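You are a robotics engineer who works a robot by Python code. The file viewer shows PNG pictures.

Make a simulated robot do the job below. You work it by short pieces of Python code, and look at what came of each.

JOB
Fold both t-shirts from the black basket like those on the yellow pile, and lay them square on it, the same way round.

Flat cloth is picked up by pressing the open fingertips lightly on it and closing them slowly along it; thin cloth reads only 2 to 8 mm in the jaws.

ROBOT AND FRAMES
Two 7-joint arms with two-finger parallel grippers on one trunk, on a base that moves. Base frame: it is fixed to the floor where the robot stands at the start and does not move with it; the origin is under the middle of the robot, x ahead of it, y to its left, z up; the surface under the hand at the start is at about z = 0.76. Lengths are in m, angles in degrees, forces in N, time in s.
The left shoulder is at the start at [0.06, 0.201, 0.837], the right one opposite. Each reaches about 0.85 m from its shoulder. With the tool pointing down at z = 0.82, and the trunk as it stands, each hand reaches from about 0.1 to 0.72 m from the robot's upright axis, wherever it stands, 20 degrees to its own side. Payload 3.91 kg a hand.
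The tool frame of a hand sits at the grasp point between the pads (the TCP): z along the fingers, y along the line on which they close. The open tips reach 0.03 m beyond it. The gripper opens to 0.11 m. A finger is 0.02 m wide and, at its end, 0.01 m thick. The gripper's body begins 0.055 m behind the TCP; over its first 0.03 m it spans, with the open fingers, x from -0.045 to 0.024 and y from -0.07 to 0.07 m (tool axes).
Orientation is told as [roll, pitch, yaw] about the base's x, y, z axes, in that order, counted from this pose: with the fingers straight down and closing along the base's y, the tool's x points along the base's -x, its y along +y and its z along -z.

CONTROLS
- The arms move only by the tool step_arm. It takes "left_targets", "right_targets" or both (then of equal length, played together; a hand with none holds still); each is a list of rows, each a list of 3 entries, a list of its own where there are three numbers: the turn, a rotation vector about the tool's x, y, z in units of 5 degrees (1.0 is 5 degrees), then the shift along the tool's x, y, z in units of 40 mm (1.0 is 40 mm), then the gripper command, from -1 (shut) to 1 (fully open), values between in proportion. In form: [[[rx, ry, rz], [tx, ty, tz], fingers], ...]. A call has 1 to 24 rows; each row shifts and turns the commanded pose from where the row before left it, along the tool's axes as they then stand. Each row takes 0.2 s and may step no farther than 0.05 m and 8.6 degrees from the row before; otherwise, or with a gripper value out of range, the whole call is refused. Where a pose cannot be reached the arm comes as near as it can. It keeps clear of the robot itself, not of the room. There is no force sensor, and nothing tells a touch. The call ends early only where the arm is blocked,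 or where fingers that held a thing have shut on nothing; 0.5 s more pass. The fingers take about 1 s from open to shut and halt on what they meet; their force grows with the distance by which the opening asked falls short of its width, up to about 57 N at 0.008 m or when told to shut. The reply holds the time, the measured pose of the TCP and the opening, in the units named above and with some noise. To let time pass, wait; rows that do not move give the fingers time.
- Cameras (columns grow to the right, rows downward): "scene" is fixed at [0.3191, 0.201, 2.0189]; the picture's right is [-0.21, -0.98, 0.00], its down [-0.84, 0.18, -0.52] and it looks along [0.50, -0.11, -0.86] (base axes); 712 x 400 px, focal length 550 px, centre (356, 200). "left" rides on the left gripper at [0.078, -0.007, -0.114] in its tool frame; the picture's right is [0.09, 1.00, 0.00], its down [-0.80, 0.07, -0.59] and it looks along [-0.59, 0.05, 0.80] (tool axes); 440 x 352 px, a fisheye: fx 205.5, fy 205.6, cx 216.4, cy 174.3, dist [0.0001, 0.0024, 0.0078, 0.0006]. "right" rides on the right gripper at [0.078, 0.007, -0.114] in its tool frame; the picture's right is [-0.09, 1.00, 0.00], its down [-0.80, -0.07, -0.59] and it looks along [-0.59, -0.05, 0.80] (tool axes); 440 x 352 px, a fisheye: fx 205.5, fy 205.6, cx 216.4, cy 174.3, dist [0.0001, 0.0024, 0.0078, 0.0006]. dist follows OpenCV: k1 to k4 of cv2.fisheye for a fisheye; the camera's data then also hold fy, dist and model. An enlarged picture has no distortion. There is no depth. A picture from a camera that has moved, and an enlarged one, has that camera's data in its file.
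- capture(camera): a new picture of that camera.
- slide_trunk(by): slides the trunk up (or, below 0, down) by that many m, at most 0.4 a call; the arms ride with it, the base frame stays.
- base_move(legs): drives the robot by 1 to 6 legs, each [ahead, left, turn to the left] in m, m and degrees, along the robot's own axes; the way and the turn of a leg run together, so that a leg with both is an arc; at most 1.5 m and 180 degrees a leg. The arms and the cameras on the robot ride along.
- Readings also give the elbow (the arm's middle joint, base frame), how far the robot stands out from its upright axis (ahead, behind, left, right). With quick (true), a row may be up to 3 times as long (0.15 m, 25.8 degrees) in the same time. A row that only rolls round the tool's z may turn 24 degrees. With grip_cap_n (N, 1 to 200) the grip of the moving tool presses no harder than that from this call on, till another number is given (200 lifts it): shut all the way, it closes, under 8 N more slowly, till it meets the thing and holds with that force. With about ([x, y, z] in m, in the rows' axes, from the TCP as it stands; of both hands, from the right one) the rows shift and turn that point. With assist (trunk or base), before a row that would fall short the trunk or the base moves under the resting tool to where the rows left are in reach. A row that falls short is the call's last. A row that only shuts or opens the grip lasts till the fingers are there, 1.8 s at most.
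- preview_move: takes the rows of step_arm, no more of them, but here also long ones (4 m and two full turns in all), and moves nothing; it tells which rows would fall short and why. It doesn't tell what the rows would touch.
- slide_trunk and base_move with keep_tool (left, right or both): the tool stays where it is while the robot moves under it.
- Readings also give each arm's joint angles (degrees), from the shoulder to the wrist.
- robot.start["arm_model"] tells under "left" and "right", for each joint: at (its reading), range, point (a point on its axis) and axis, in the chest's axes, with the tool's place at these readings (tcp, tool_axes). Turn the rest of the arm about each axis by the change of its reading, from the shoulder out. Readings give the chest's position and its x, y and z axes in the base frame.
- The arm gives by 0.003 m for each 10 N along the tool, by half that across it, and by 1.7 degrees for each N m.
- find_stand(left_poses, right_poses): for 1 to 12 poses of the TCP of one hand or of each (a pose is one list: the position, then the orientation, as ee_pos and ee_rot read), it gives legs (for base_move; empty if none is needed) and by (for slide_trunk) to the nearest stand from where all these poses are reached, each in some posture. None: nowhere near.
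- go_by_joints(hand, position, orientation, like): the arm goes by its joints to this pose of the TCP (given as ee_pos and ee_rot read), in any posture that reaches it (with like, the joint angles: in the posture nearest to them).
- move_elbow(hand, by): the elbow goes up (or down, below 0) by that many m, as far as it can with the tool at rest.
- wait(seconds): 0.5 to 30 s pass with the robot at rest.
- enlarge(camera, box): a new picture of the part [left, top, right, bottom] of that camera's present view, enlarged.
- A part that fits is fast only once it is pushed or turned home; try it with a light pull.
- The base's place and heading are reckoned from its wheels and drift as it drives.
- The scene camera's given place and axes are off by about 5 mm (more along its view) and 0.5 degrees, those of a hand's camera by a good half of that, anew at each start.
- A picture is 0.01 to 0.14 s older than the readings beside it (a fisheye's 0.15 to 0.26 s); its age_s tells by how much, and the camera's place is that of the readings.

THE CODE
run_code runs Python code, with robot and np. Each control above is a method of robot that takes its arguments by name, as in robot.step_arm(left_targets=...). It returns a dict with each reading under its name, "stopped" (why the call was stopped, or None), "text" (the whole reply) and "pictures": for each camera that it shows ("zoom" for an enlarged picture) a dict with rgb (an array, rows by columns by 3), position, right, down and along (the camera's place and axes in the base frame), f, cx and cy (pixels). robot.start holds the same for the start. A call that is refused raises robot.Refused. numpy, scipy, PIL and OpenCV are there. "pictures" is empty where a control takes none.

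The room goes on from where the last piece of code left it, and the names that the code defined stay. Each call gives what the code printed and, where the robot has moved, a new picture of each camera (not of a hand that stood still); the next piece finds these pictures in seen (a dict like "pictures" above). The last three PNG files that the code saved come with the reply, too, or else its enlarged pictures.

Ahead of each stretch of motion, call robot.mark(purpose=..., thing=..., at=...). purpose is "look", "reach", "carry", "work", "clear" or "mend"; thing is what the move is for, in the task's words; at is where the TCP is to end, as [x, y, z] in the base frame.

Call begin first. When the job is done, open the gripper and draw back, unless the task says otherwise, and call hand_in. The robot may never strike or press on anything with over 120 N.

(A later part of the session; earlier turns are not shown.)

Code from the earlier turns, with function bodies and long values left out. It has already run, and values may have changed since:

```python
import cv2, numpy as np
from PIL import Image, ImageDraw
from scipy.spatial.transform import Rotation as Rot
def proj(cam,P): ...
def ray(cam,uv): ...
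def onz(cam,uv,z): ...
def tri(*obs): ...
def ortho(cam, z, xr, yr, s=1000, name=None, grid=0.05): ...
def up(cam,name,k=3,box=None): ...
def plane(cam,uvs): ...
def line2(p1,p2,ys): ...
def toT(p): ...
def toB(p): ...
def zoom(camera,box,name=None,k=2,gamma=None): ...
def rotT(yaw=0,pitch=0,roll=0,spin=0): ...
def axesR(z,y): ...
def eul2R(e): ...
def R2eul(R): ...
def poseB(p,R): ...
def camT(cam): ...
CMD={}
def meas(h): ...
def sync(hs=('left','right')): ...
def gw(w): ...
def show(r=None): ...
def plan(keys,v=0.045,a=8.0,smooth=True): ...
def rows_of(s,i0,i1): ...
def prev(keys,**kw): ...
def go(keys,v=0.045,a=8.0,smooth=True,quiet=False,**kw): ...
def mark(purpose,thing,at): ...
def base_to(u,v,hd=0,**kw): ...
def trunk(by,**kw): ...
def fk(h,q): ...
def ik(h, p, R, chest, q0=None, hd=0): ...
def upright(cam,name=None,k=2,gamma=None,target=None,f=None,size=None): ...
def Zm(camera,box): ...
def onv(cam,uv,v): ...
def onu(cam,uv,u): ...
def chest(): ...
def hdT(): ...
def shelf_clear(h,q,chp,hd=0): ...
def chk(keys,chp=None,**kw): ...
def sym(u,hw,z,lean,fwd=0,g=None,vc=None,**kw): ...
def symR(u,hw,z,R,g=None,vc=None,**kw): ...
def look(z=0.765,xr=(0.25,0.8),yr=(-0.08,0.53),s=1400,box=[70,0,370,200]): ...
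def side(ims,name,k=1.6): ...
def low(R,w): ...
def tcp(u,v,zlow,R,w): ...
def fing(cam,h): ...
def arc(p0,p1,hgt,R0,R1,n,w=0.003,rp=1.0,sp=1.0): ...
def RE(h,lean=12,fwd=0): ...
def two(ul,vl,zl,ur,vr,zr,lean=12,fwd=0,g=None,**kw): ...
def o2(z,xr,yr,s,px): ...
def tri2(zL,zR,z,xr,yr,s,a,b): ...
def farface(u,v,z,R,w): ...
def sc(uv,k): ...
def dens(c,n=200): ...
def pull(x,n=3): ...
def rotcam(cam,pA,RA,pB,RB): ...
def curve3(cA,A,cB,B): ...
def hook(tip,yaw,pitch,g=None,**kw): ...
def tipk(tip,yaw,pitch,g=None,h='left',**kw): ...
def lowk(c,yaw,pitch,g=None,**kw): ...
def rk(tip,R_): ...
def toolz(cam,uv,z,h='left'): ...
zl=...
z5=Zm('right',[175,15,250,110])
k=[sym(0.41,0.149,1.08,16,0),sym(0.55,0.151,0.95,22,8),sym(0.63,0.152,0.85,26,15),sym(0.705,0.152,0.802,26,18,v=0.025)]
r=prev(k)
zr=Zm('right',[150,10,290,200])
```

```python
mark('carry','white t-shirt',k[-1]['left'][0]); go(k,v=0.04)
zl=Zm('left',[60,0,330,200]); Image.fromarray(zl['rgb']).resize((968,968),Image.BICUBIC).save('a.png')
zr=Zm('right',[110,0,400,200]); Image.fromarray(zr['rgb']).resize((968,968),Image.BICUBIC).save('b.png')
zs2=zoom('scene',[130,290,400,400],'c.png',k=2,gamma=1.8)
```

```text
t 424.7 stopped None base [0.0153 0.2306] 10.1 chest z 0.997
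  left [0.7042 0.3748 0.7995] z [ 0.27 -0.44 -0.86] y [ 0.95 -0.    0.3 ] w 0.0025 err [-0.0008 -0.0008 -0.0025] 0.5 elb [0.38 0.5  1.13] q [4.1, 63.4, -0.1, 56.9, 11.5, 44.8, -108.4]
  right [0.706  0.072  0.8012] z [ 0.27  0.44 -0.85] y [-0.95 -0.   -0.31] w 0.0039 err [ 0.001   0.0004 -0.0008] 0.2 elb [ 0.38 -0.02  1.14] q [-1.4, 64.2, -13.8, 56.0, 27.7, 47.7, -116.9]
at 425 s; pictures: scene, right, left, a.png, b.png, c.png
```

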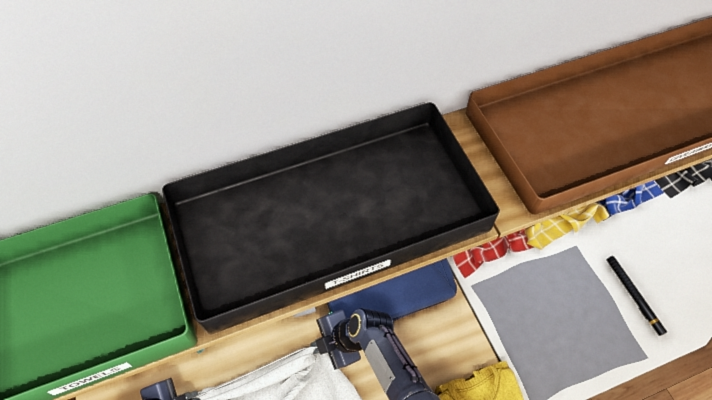

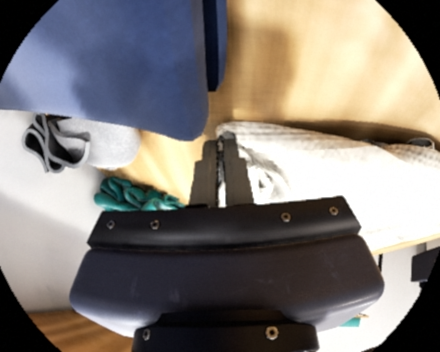

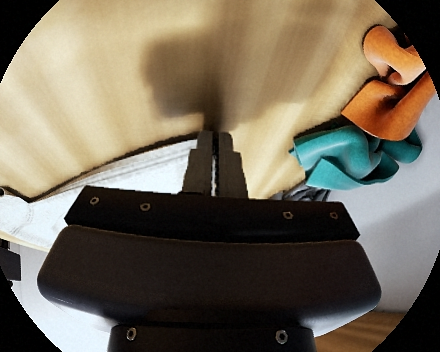

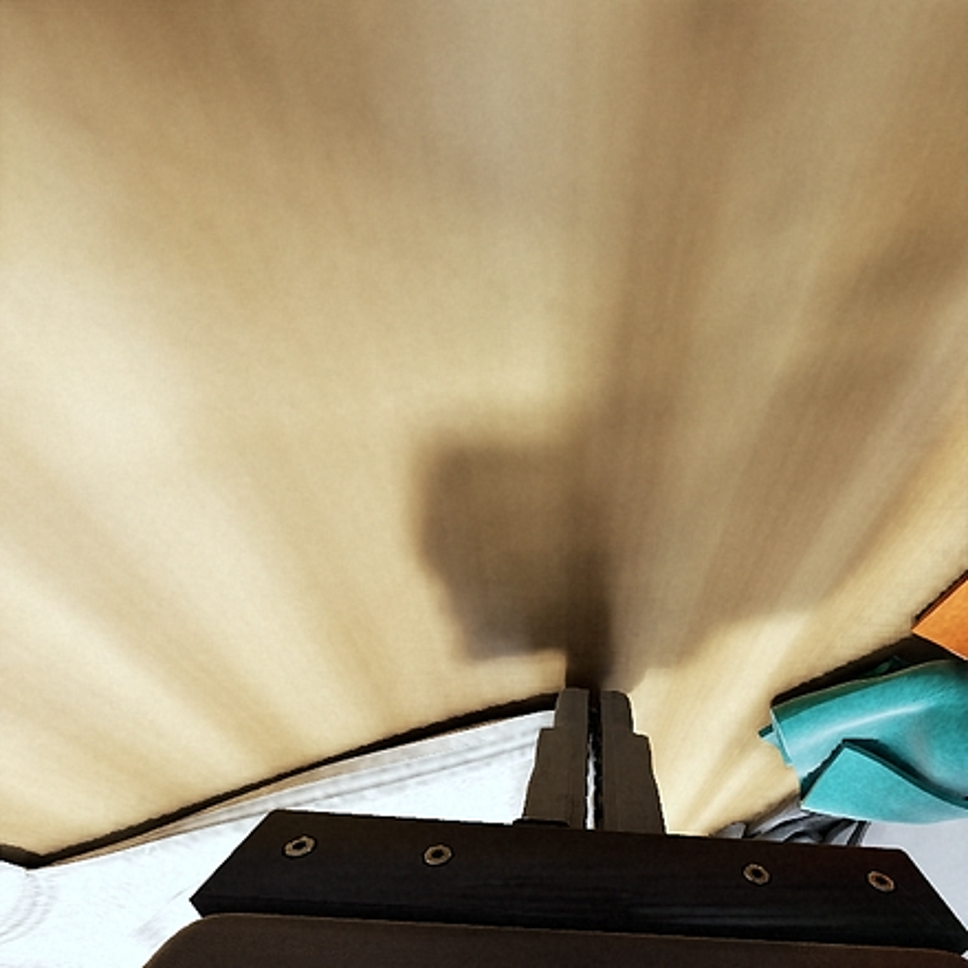

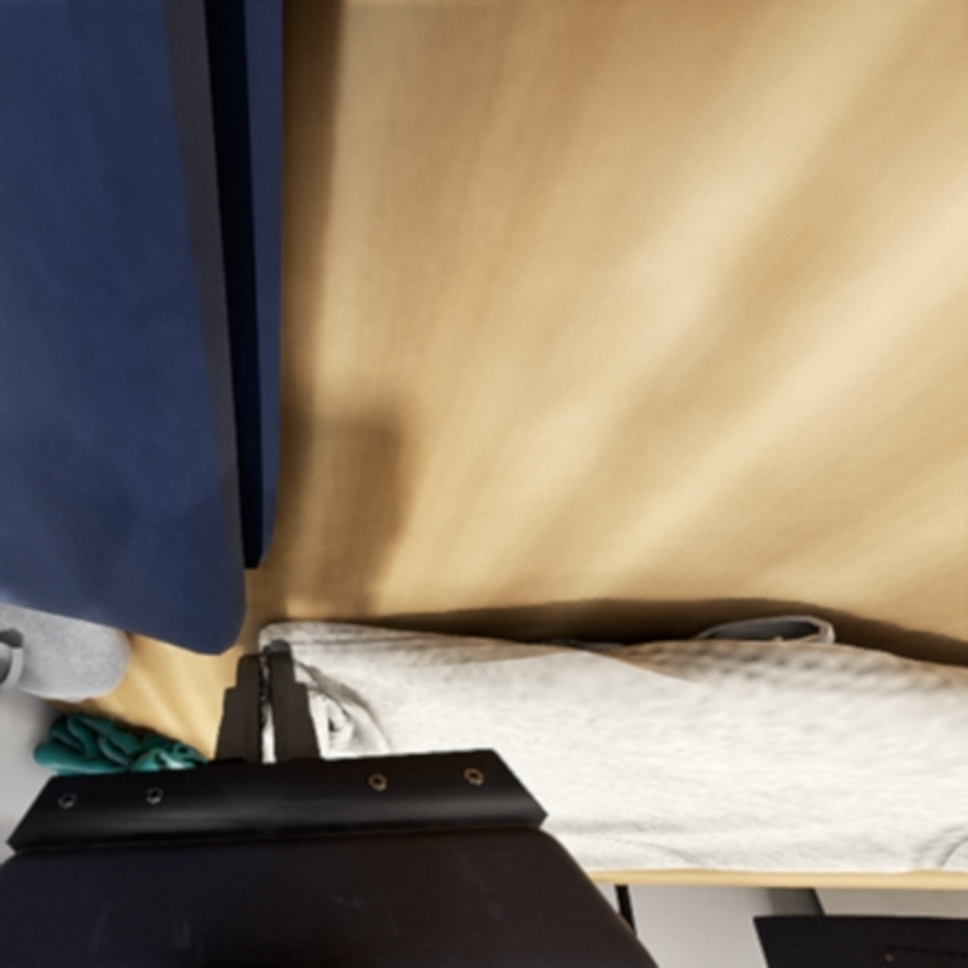

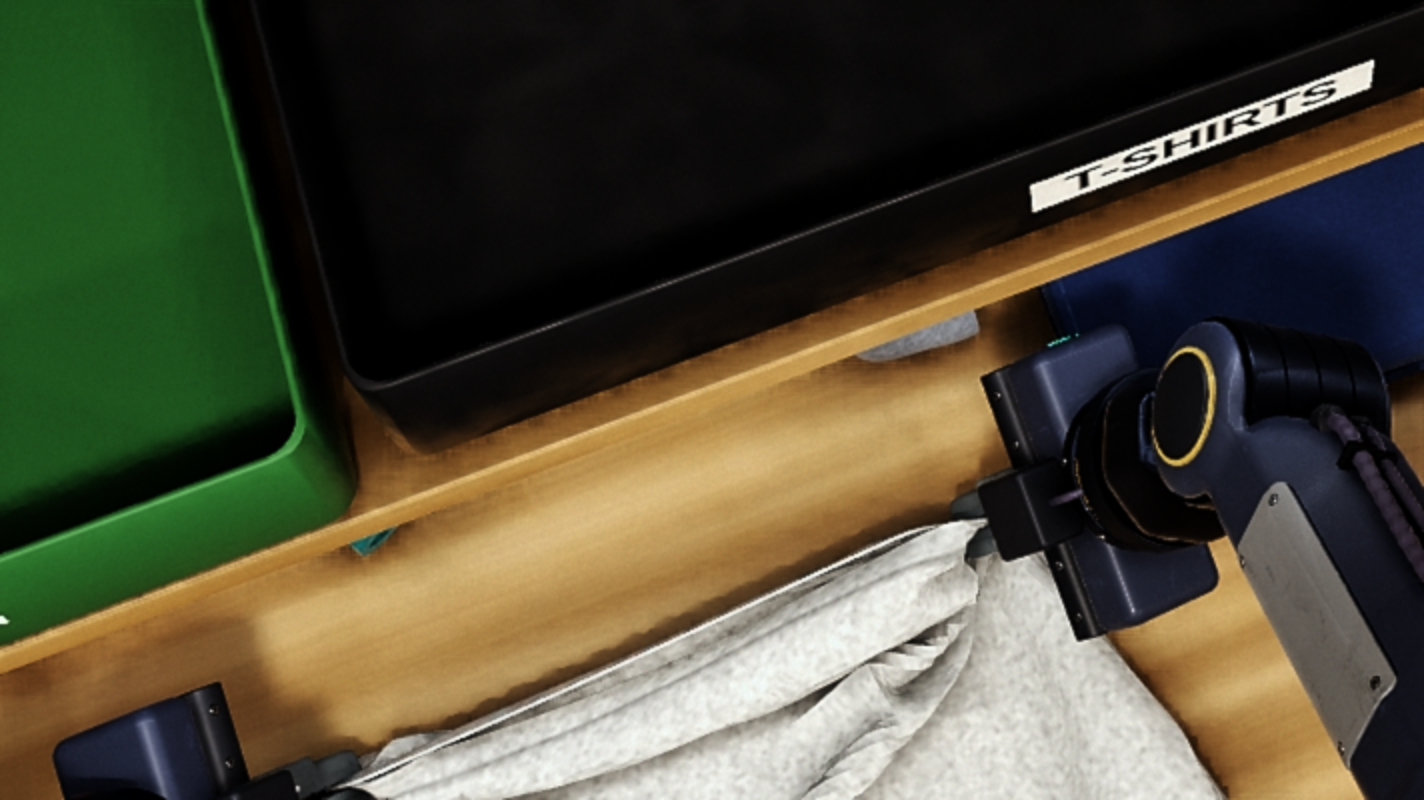

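```python
k=[sym(0.713,0.152,0.800,25,18,n=1),sym(0.717,.152,.801,24,18,gw(.02),n=3),sym(0.728,.152,.803,22,18,gw(.03),n=2),sym(0.724,.153,.84,20,22),sym(0.64,.17,.89,15,22),symR(0.46,0.19,1.03,rotT(pitch=8,yaw=-5),gw(.05))]
r=prev(k); chk(k)
if 'every row' in r['text']:
    mark('clear','white t-shirt',k[-1]['left'][0]); go(k,v=0.04)
    zL,zR=look(xr=(0.22,0.8))
```

```text
22 rows: every row is in reach
left rows 22 shelf clear 0.069 ik err 0 0 q end [-57.  19. -53.  98.  -5.  64.   2.] elb/wrist [[0.14, 0.45, 1.33], [0.43, 0.42, 1.23]]
right rows 22 shelf clear 0.072 ik err 0 0 q end [-70.  32. -79.  98.  14.  65. -16.] elb/wrist [[0.14, 0.08, 1.32], [0.43, 0.03, 1.23]]
t 429.8 stopped None base [0.0153 0.2306] 10.1 chest z 0.9977
  left [0.4609 0.4136 1.0284] z [ 0.13 -0.01 -0.99] y [0.09 1.   0.  ] w 0.0498 err [ 0.0009  0.     -0.0016] 0.3 elb [0.14 0.45 1.33] q [-58.1, 20.1, -55.2, 98.0, -3.9, 64.0, 0.8]
  right [0.4616 0.0338 1.0292] z [ 0.14  0.02 -0.99] y [-0.08  1.    0.  ] w 0.0483 err [ 0.0016  0.0002 -0.0008] 0.3 elb [0.14 0.08 1.33] q [-68.7, 30.7, -77.3, 97.9, 12.7, 64.9, -14.7]
at 430 s; pictures: scene, right, left, a.png, b.png
```

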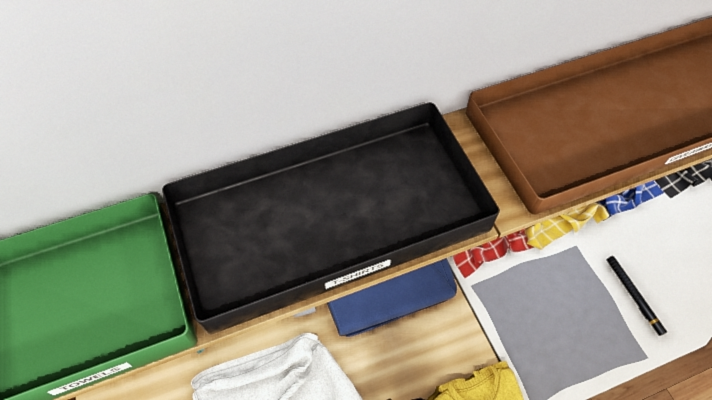

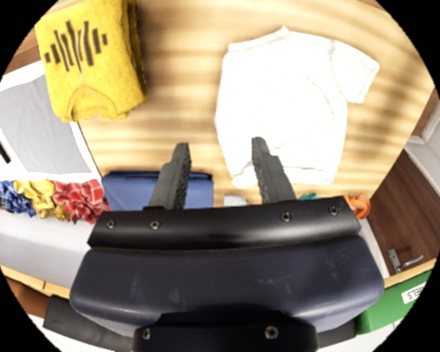

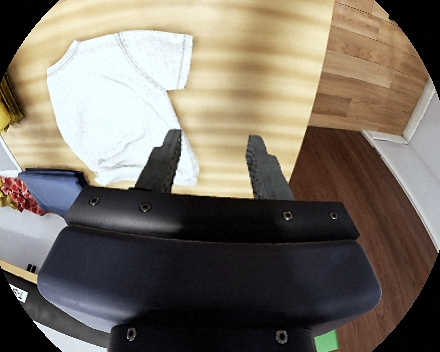

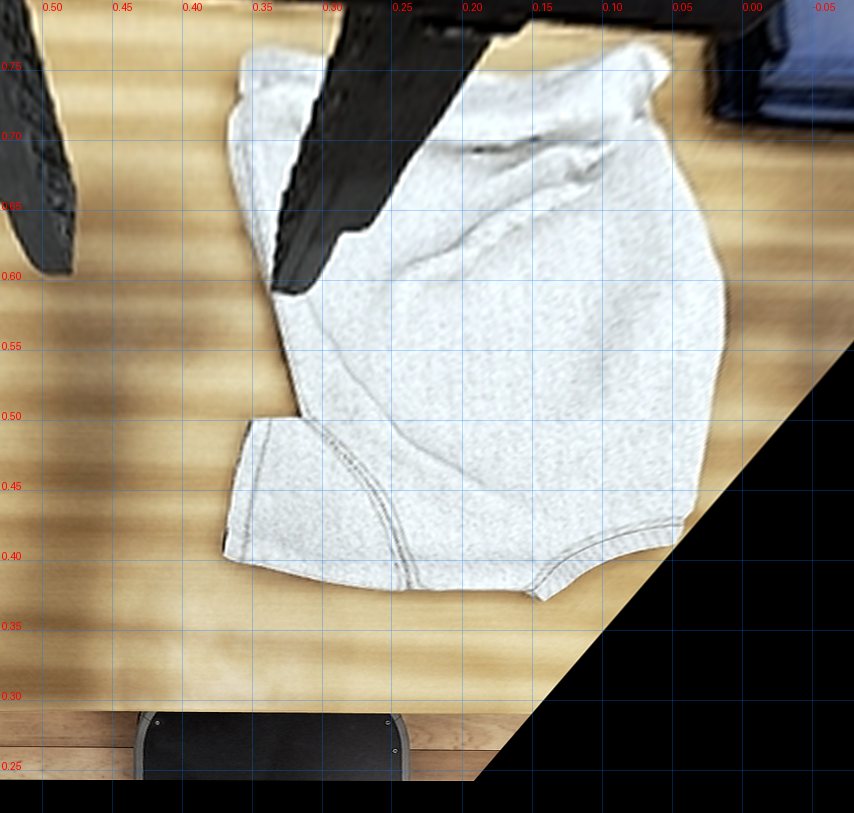

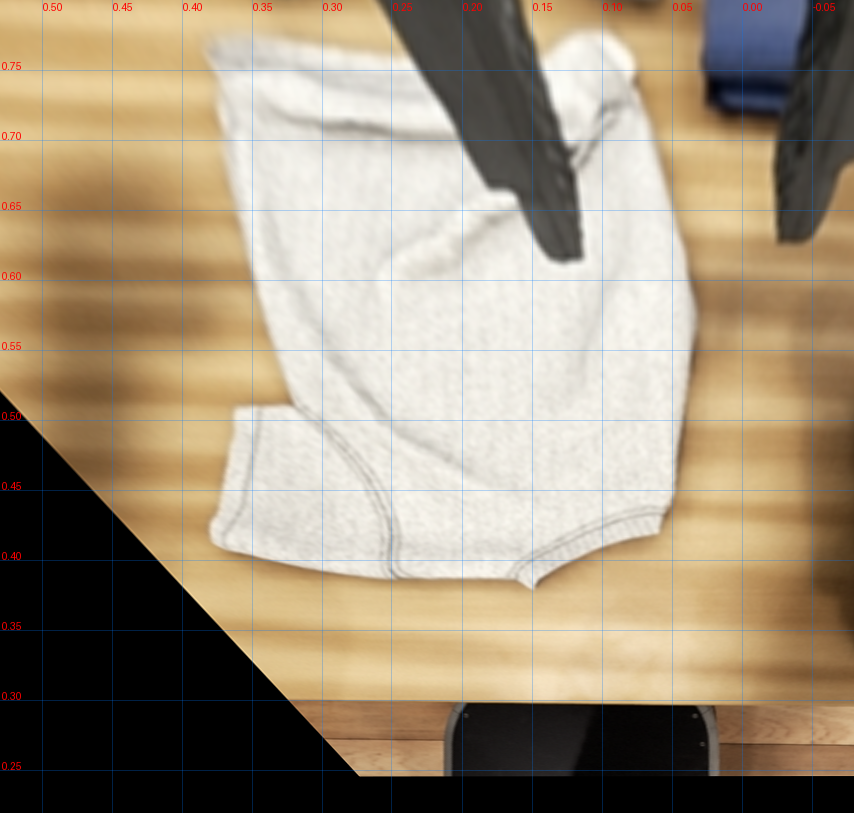

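```python
zs2=Zm('scene',[180,300,370,400]); im=ortho(zs2,0.765,(0.58,0.80),(0.0,0.42),3000); Image.fromarray((255*(np.array(im)/255.)**2.2).astype(np.uint8)).save('a.png')
zr=Zm('right',[195,20,315,195]); im=zr['rgb']; Image.fromarray((255*(im/255.)**2.5).astype(np.uint8)).resize((968,968),Image.BICUBIC).save('b.png')
zl=Zm('left',[35,20,205,195]); im=zl['rgb']; Image.fromarray((255*(im/255.)**2.5).astype(np.uint8)).resize((968,968),Image.BICUBIC).save('c.png')
```

```text
at 430 s; pictures: a.png, b.png, c.png
```

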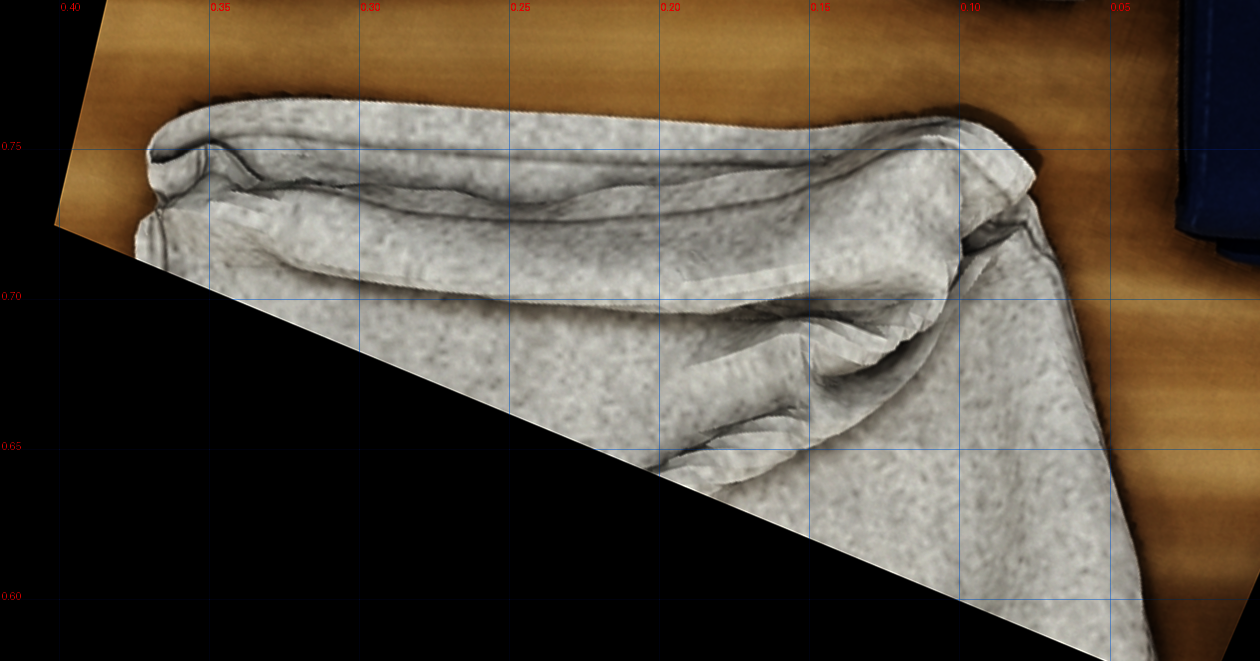

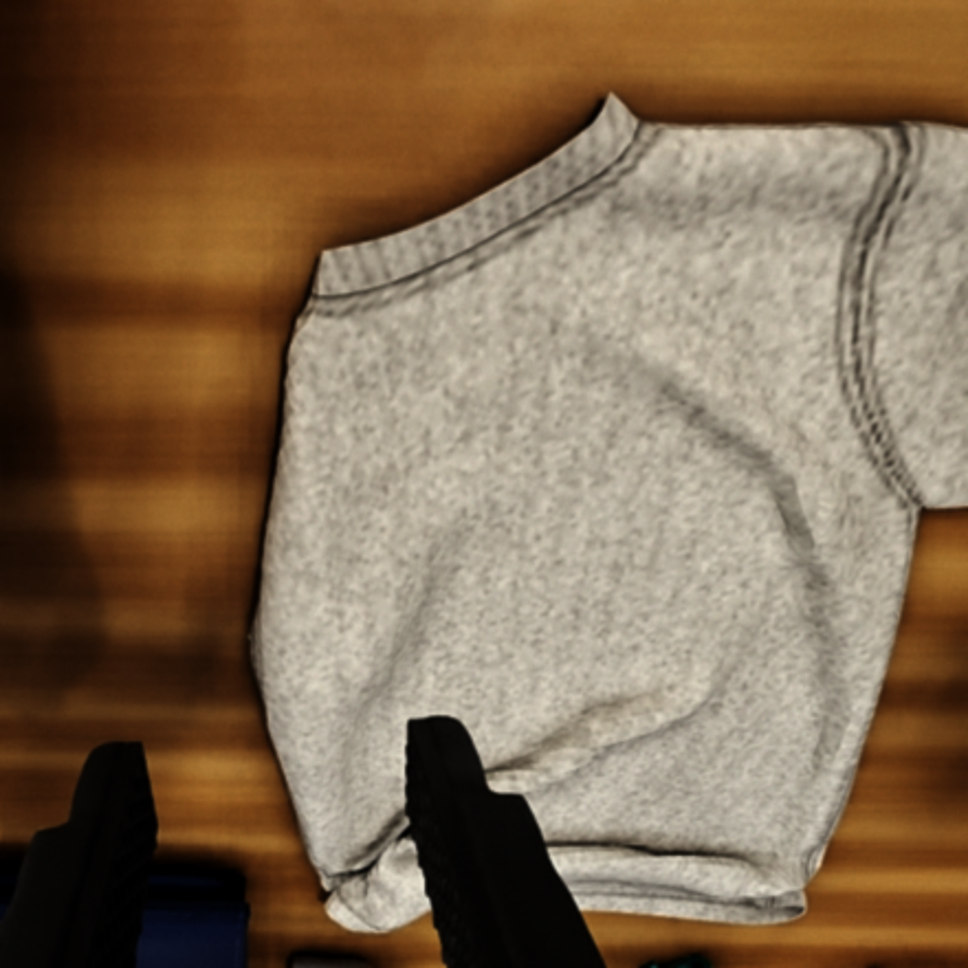

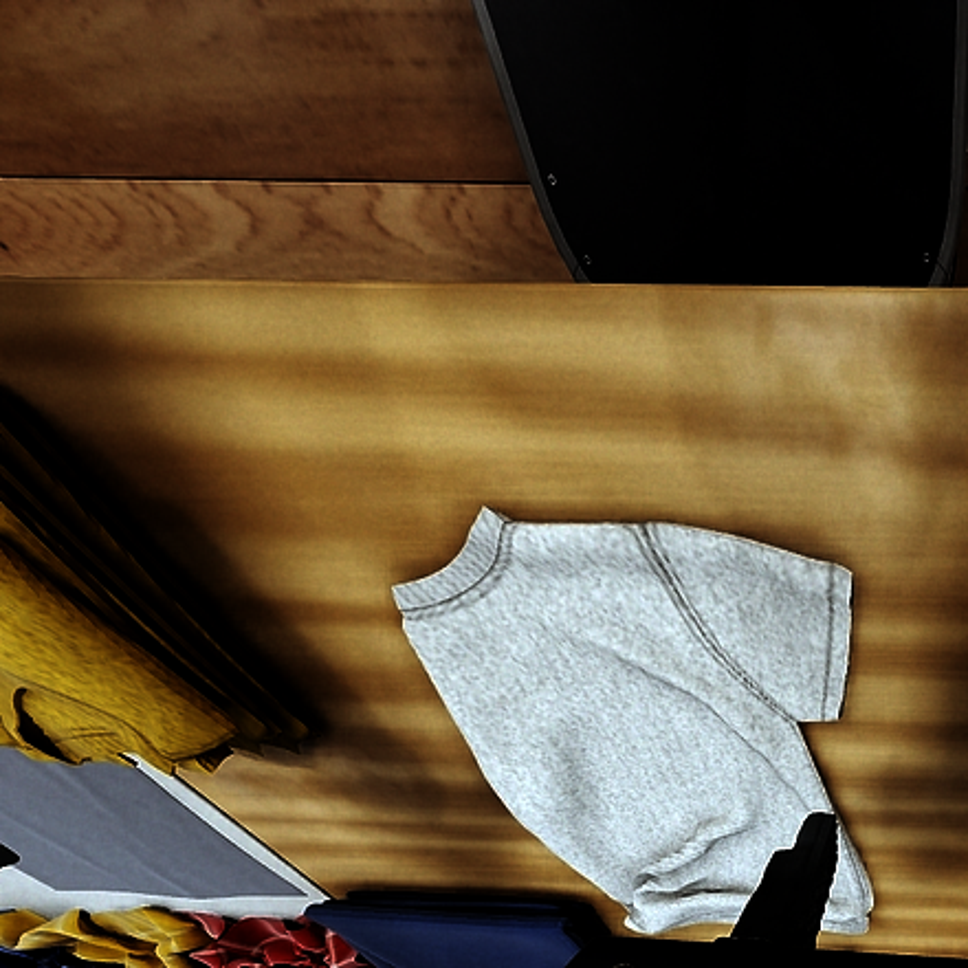

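```python
def Rz(a): return Rot.from_euler('z',a,degrees=True).as_matrix()
RL0=RE('left',3,5); RR0=Rz(12)@RE('right',3,5)
def pk(L,Rr_,RL,RR,w,g=None,**kw):
    return dict(left=(tcp(*L,RL,w),RL,g),right=(tcp(*Rr_,RR,w),RR,g),**kw)
w=0.062
k=[pk((0.41,0.27,0.84),(0.43,0.06,0.84),RL0,RR0,w,gw(w)),pk((0.402,0.255,0.775),(0.424,0.085,0.775),RL0,RR0,w)]
r=prev(k); chk(k)
if 'every row' in r['text']:
    mark('mend','white t-shirt shoulder',k[-1]['left'][0]); go(k)
    zl=Zm('left',[130,50,300,200]); zr=Zm('right',[130,50,300,200])
    a=ortho(zl,0.762,(0.33,0.48),(0.17,0.34),4500); b=ortho(zr,0.762,(0.35,0.50),(0.0,0.17),4500)
    Image.fromarray(np.concatenate([np.array(a),np.array(b)],1)).save('a.png')
```

```text
15 rows: every row is in reach
left rows 15 shelf clear 0.234 ik err 0 0 q end [-45.  45. -22. 116.  -4.  25. -59.] elb/wrist [[0.24, 0.35, 1.28], [0.38, 0.27, 1.01]]
right rows 15 shelf clear 0.235 ik err 0 0 q end [ -35.   40.  -33.  118.   10.   25. -103.] elb/wrist [[0.25, 0.05, 1.28], [0.41, 0.07, 1.01]]
t 433.8 stopped None base [0.0153 0.2306] 10.1 chest z 0.9977
  left [0.3988 0.256  0.8072] z [ 0.08 -0.05 -1.  ] y [1.   0.   0.08] w 0.0628 err [-0.0007 -0.0004 -0.0016] 0.3 elb [0.25 0.35 1.28] q [-44.8, 45.1, -21.7, 115.9, -5.1, 25.2, -57.6]
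  right [0.4236 0.0843 0.808 ] z [ 0.07  0.07 -0.99] y [-0.97 -0.21 -0.09] w 0.0623 err [ 0.0017  0.0013 -0.0008] 0.1 elb [0.25 0.05 1.28] q [-34.0, 39.6, -32.2, 118.1, 8.1, 25.1, -101.8]
Traceback (most recent call last):
  File "code186", line 13, in <module>
    Image.fromarray(np.concatenate([np.array(a),np.array(b)],1)).save('a.png')
                    ~~~~~~~~~~~~~~^^^^^^^^^^^^^^^^^^^^^^^^^^^^^
ValueError: all the input array dimensions except for the concatenation axis must match exactly, but along dimension 0, the array at index 0 has size 675 and the array at index 1 has size 676
at 434 s; pictures: scene, right, left, 587_zoom.png, 588_zoom.png
```

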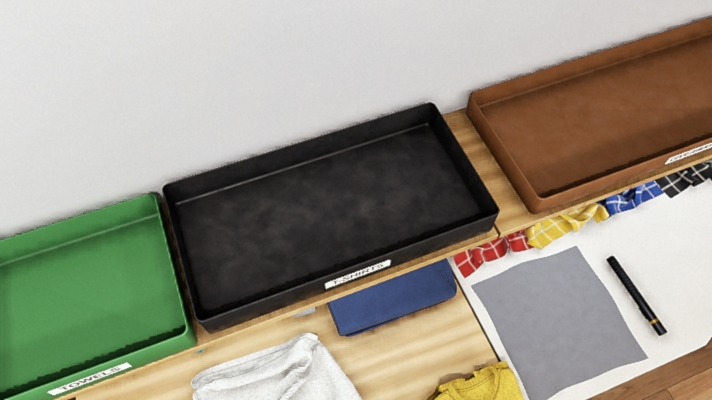

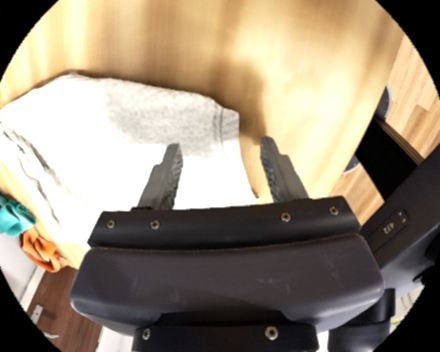

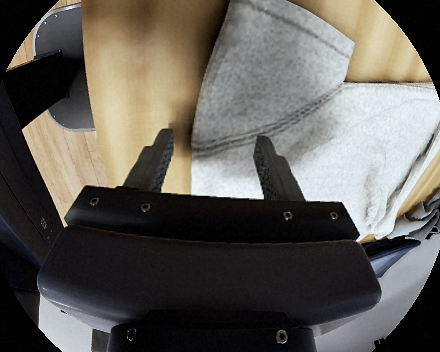

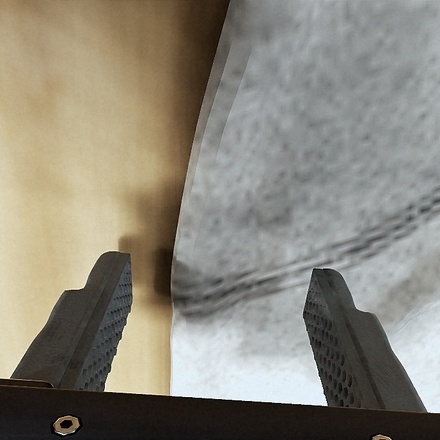

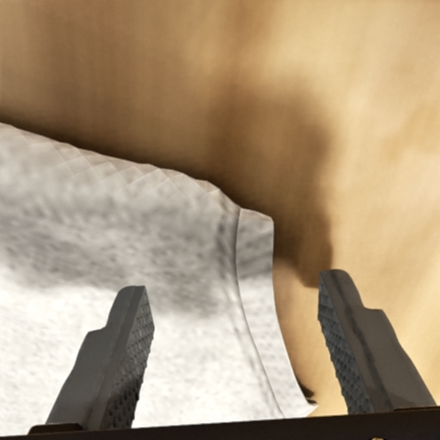

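```python
RL1=RE('left',1,3); RR1=Rz(12)@RE('right',1,3)
k=[pk((0.402,0.255,0.7598),(0.424,0.085,0.7592),RL1,RR1,w,n=2,sharp=True)]
go(k,quiet=True)
k=[pk((0.402,0.255,0.7598),(0.424,0.085,0.7592),RL1,RR1,0.03,gw(0.03),n=4),pk((0.402,0.255,0.7602),(0.424,0.085,0.7598),RL1,RR1,0.004,-1,n=4),dict(left=(None,None,-1),right=(None,None,-1),n=2)]
go(k)
zl=zoom('left',[150,70,290,200],'a.png',k=1.6,gamma=1.3); zr=zoom('right',[150,70,290,200],'b.png',k=1.6,gamma=2)
```

```text
t 438.1 stopped None base [0.0153 0.2306] 10.1 chest z 0.9978
  left [0.4013 0.2547 0.792 ] z [ 0.05 -0.02 -1.  ] y [1.   0.   0.05] w 0.0034 err [ 0.0008 -0.0008  0.0011] 0.2 elb [0.26 0.34 1.27] q [-44.0, 48.7, -21.3, 113.4, -5.0, 26.8, -57.0]
  right [0.4255 0.0862 0.7922] z [ 0.05  0.03 -1.  ] y [-0.98 -0.21 -0.06] w 0.0027 err [0.0028 0.002  0.0017] 0.4 elb [0.27 0.07 1.27] q [-34.2, 43.6, -32.3, 116.4, 7.8, 25.0, -100.0]
at 438 s; pictures: scene, right, left, a.png, b.png
```

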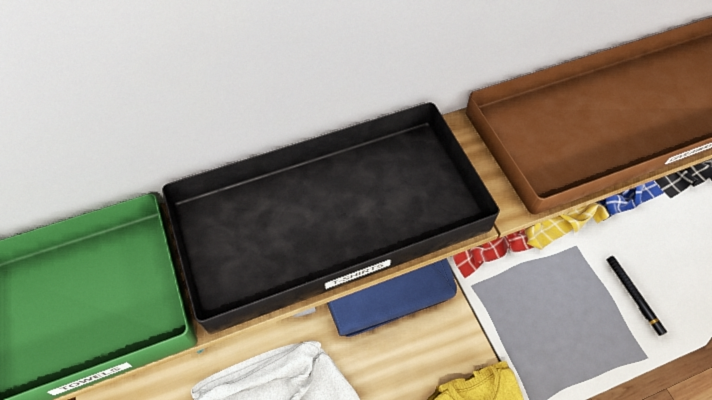

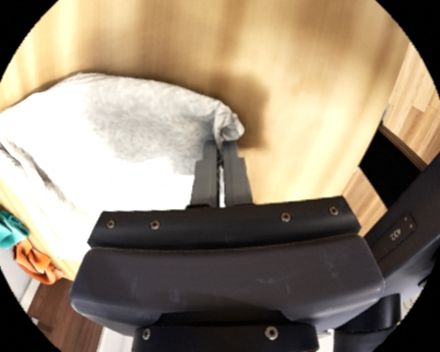

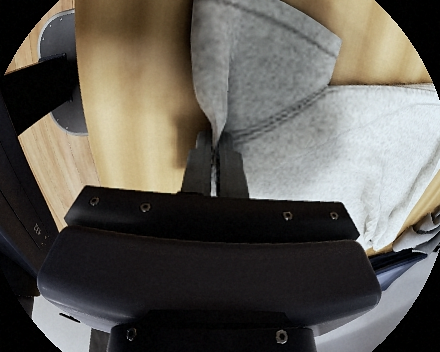

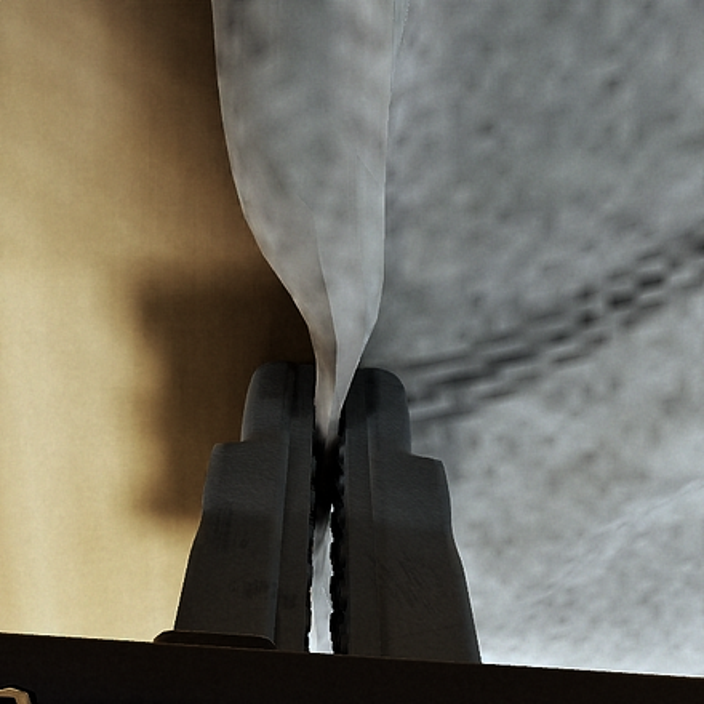

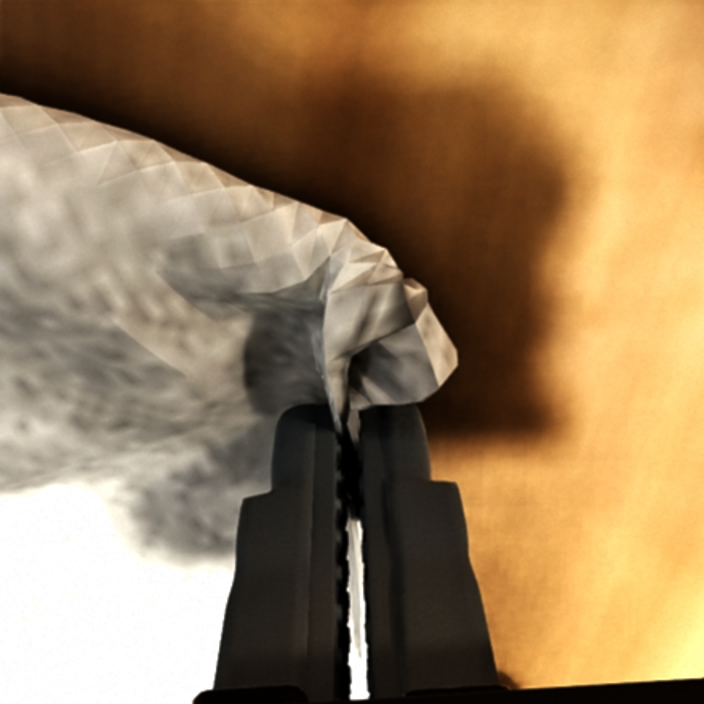

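```python
def pk2(L,Rr_,yawd,lean=6,fwd=0,g=None,**kw):
    return pk(L,Rr_,Rz(yawd)@RE('left',lean,fwd),Rz(12+yawd)@RE('right',lean,fwd),0.004,g,**kw)
k=[pk2((0.42,0.243,0.84),(0.435,0.075,0.84),-3,4,3),pk2((0.465,0.218,0.95),(0.465,0.05,0.95),-8,8,3),pk2((0.51,0.203,1.03),(0.495,0.036,1.03),-12,12,3)]
r=prev(k); chk(k)
if 'every row' in r['text']:
    mark('mend','white t-shirt',k[-1]['right'][0]); go(k,v=0.035)
    zl=zoom('left',[90,0,370,200],'a.png',k=2.2,gamma=1.3); zr=zoom('right',[70,0,350,200],'b.png',k=2.2,gamma=1.8)
```

```text
8 rows: every row is in reach
left rows 8 shelf clear 0.182 ik err 0 0 q end [-38.  37. -13.  69.   1.  78. -75.] elb/wrist [[0.24, 0.4, 1.29], [0.51, 0.25, 1.26]]
right rows 8 shelf clear 0.198 ik err 0 0 q end [-37.  22. -41.  83.   6.  77. -93.] elb/wrist [[0.18, -0.01, 1.32], [0.48, -0.01, 1.26]]
t 441.3 stopped None base [0.0153 0.2306] 10.1 chest z 0.9976
  left [0.5104 0.2086 1.0599] z [ 0.   -0.21 -0.98] y [ 0.98 -0.21  0.05] w 0.0034 err [ 0.0006 -0.0004 -0.002 ] 0.4 elb [0.23 0.4  1.3 ] q [-39.0, 37.3, -14.6, 68.9, 1.8, 78.1, -75.8]
  right [0.4952 0.0316 1.0603] z [ 0.05  0.21 -0.98] y [-1.   -0.   -0.05] w 0.0027 err [ 0.0017  0.0014 -0.0016] 0.4 elb [ 0.18 -0.01  1.32] q [-37.6, 22.2, -41.4, 83.0, 7.0, 76.9, -93.8]
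at 442 s; pictures: scene, right, left, a.png, b.png
```

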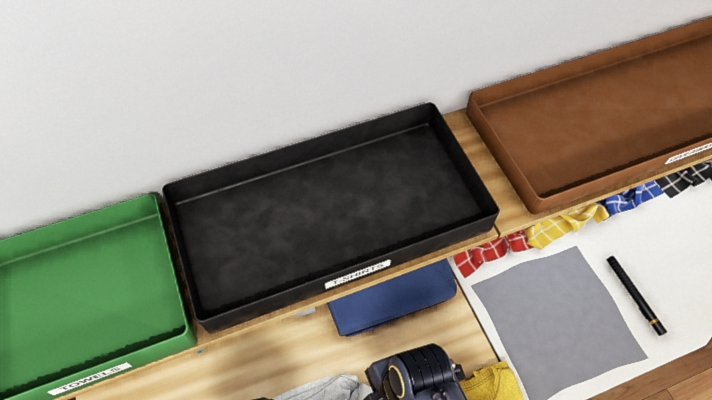

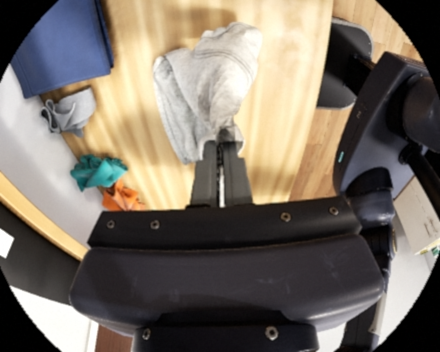

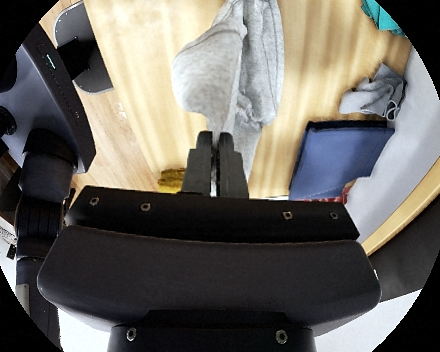

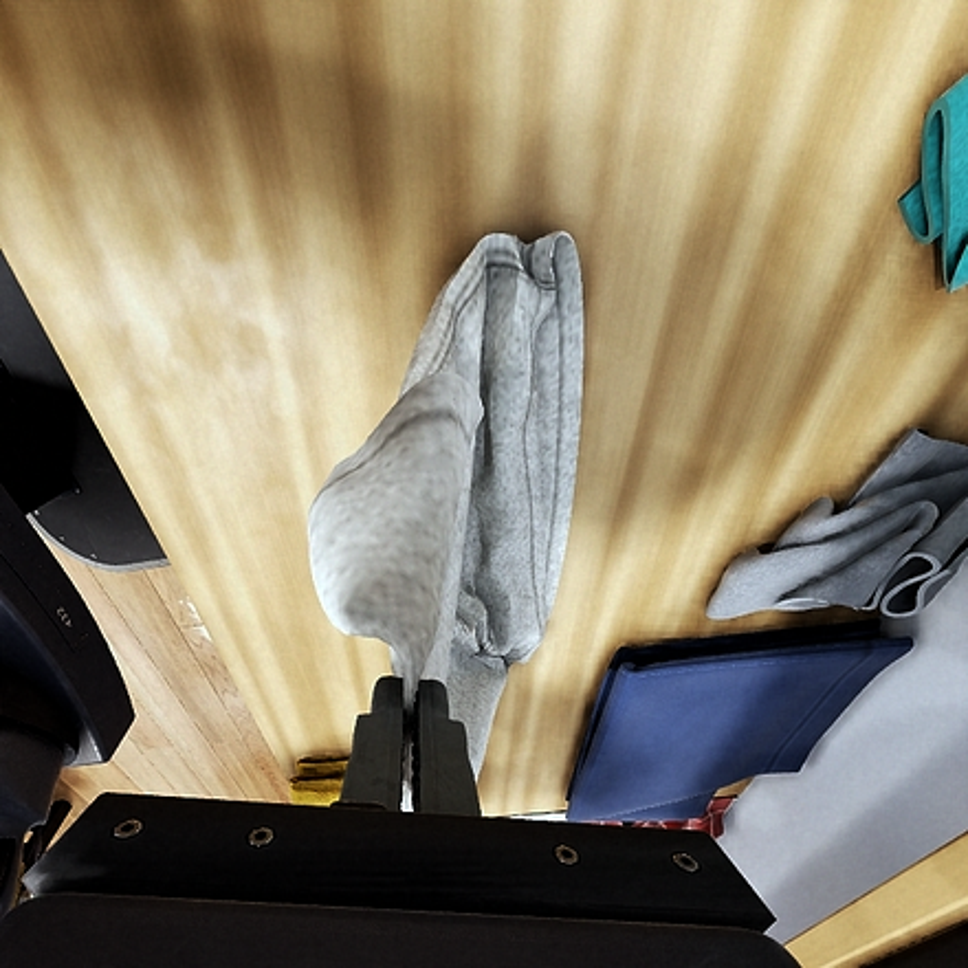

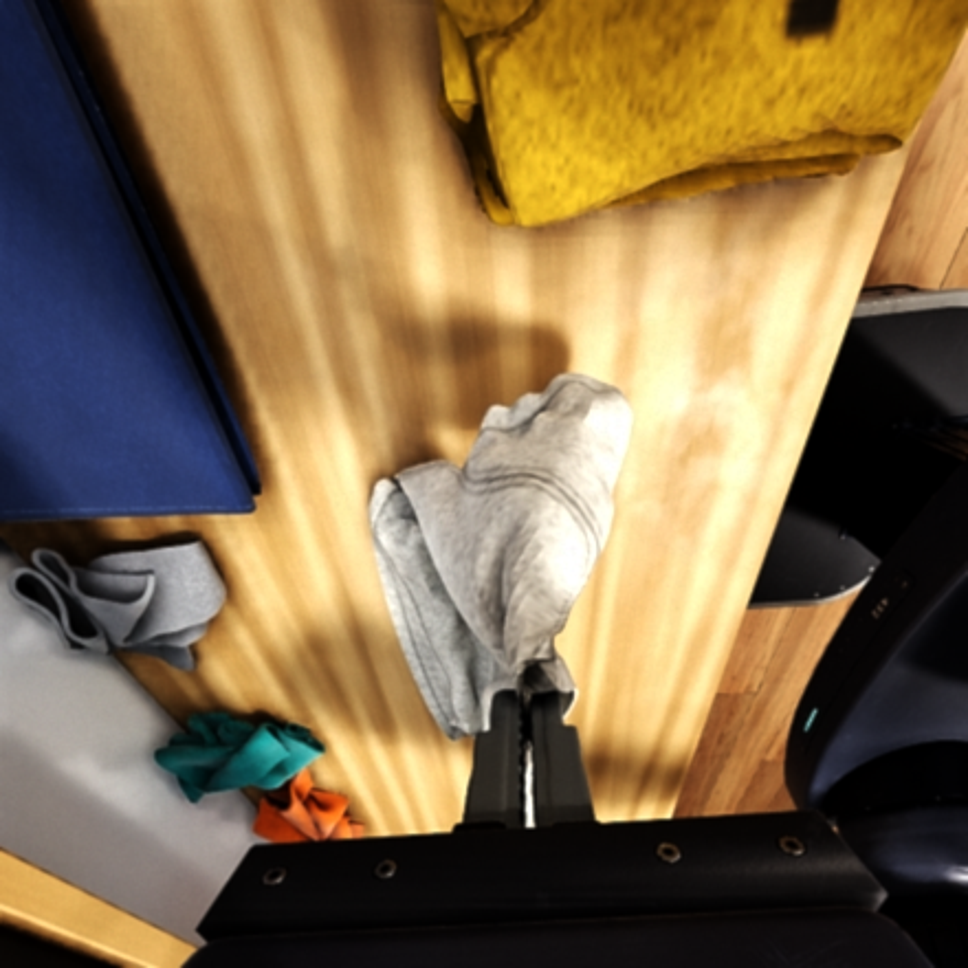

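```python
def pk3(L,Rr_,yawd,ll,lr,fwd=0,g=None,**kw):
    return pk(L,Rr_,Rz(yawd)@RE('left',ll,fwd),Rz(12+yawd)@RE('right',lr,fwd),0.004,g,**kw)
k=[pk3((0.445,0.29,0.96),(0.418,0.124,0.96),-16,2,6,0),pk3((0.375,0.40,0.868),(0.342,0.235,0.868),-19,-10,4,-8)]
k2=[pk3((0.345,0.365,0.778),(0.312,0.20,0.774),-19,-6,4,-8)]
r=prev(k+k2); chk(k+k2)
if 'every row' in r['text']:
    mark('mend','white t-shirt',k2[-1]['right'][0]); go(k,v=0.035)
    zl=zoom('left',[90,0,370,200],'a.png',k=2.0,gamma=1.3); zr=zoom('right',[70,0,350,200],'b.png',k=2.0,gamma=1.8)
```

```text
11 rows: every row is in reach
left rows 11 shelf clear 0.181 ik err 0 0 q end [-37.  38. -22. 124. -19.  36. -74.] elb/wrist [[0.24, 0.4, 1.29], [0.37, 0.33, 1.01]]
right rows 11 shelf clear 0.197 ik err 0 0 q end [-52.  44. -27. 124.  18.  31. -68.] elb/wrist [[0.22, 0.12, 1.29], [0.34, 0.18, 1.01]]
t 445.7 stopped None base [0.0153 0.2306] 10.1 chest z 0.9977
  left [0.3769 0.3946 0.8996] z [-0.08  0.21 -0.97] y [ 0.94 -0.32 -0.15] w 0.0034 err [-0.0001  0.0004 -0.0008] 0.4 elb [0.19 0.45 1.32] q [-38.5, 25.3, -23.8, 116.9, -23.8, 56.2, -77.1]
  right [0.3467 0.2334 0.8997] z [-0.13  0.09 -0.99] y [-0.98  0.12  0.14] w 0.0027 err [ 0.0011  0.0008 -0.    ] 0.2 elb [0.17 0.1  1.31] q [-62.0, 36.9, -33.6, 111.5, 13.6, 51.9, -59.7]
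at 446 s; pictures: scene, right, left, a.png, b.png
```

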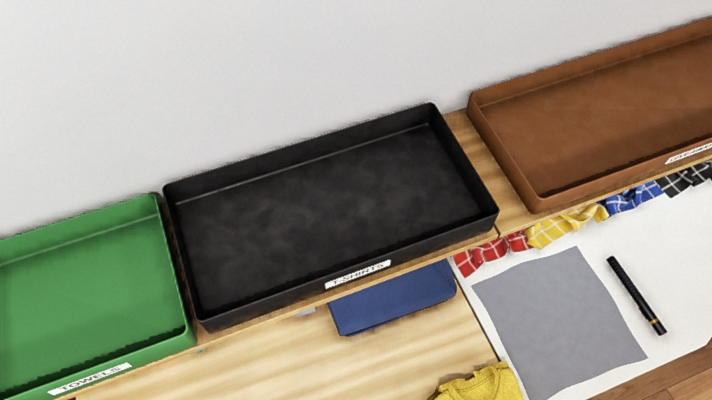

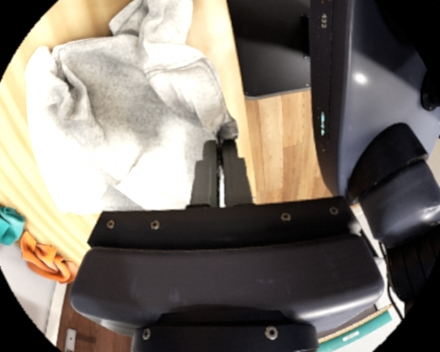

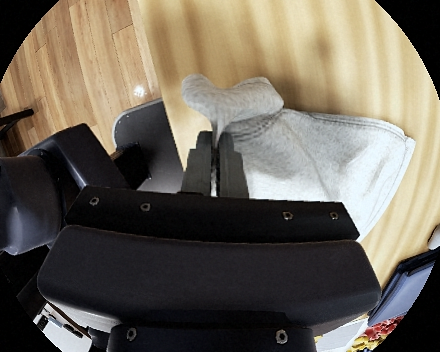

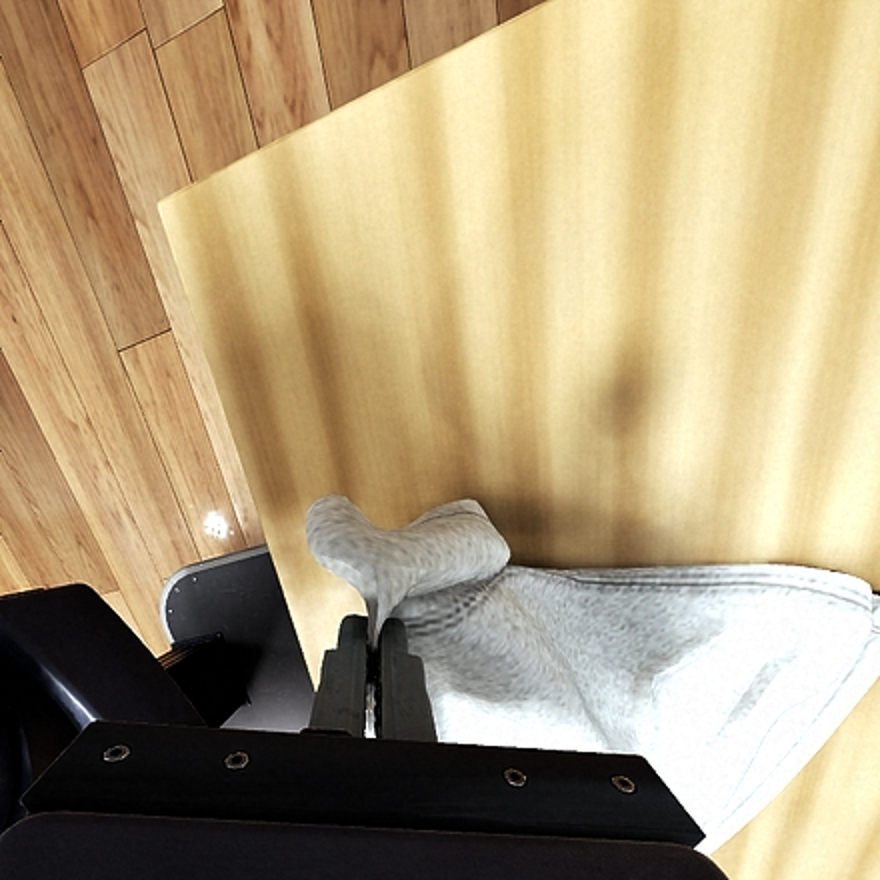

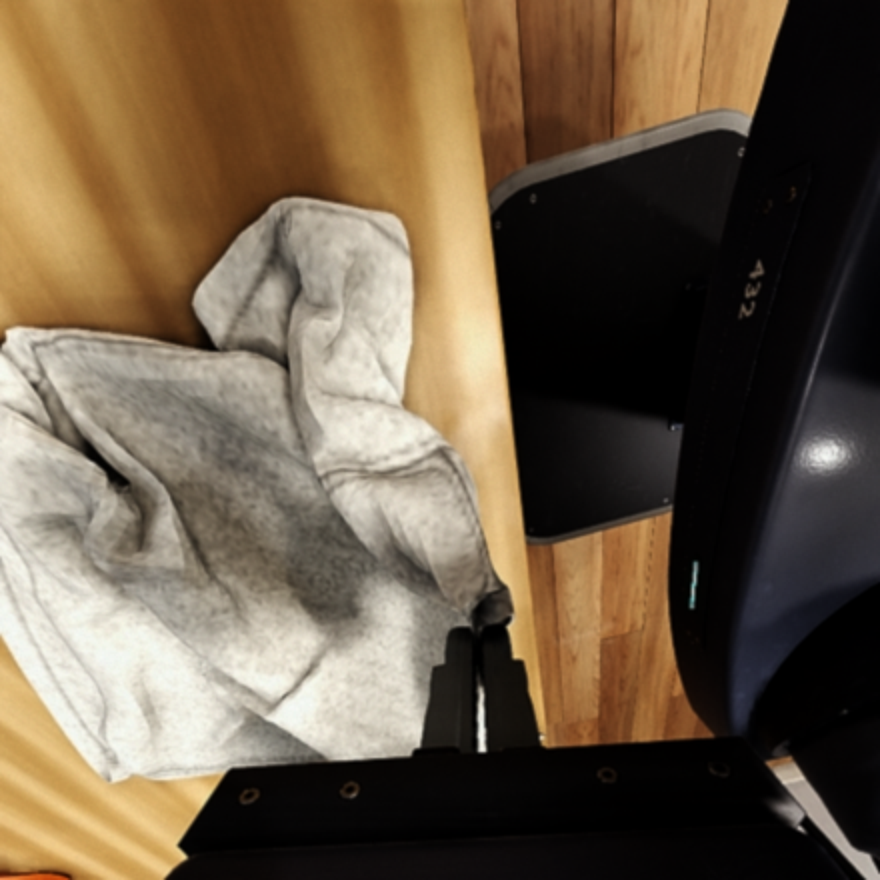

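```python
k2=[pk3((0.345,0.37,0.778),(0.312,0.205,0.774),-19,-6,4,-8,sharp=True)]
go(k2,v=0.025,quiet=True)
def rel(dl,dr,g=None,**kw): return dict(left=(CMD['left'][0]+dl,None,g),right=(CMD['right'][0]+dr,None,g),**kw)
d1=np.array([-0.004,0,0.001]); d2=np.array([-0.016,0,0.006]); d3=np.array([-0.012,0,0.05])
k=[rel(d1,d1,gw(0.022),n=3),rel(d2,d2,gw(0.026),n=2),rel(d3,d3,n=2),symR(0.46,0.19,1.03,rotT(pitch=8,yaw=-5),gw(.05))]
r=prev(k)
if 'every row' in r['text']:
    mark('clear','white t-shirt',k[-1]['left'][0]); go(k,v=0.04)
    zL,zR=look(xr=(0.22,0.8))
    for n_ in'ab': im=np.array(Image.open(n_+'.png')); Image.fromarray((255*(im/255.)**2).astype(np.uint8)).save(n_+'.png')
```

```text
21 rows: every row is in reach
t 453.1 stopped None base [0.0153 0.2306] 10.1 chest z 0.9972
  left [0.4609 0.4135 1.0287] z [ 0.13 -0.02 -0.99] y [ 0.09  1.   -0.  ] w 0.0487 err [ 0.0009 -0.0001 -0.0013] 0.4 elb [0.14 0.47 1.33] q [-50.3, 17.0, -44.3, 98.0, -9.0, 64.6, 5.1]
  right [0.4609 0.034  1.0293] z [ 0.14  0.02 -0.99] y [-0.09  1.    0.  ] w 0.0509 err [ 0.0009  0.0004 -0.0007] 0.2 elb [0.14 0.06 1.33] q [-67.8, 28.2, -74.2, 98.0, 9.4, 64.4, -12.0]
at 453 s; pictures: scene, right, left, a.png, b.png
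```

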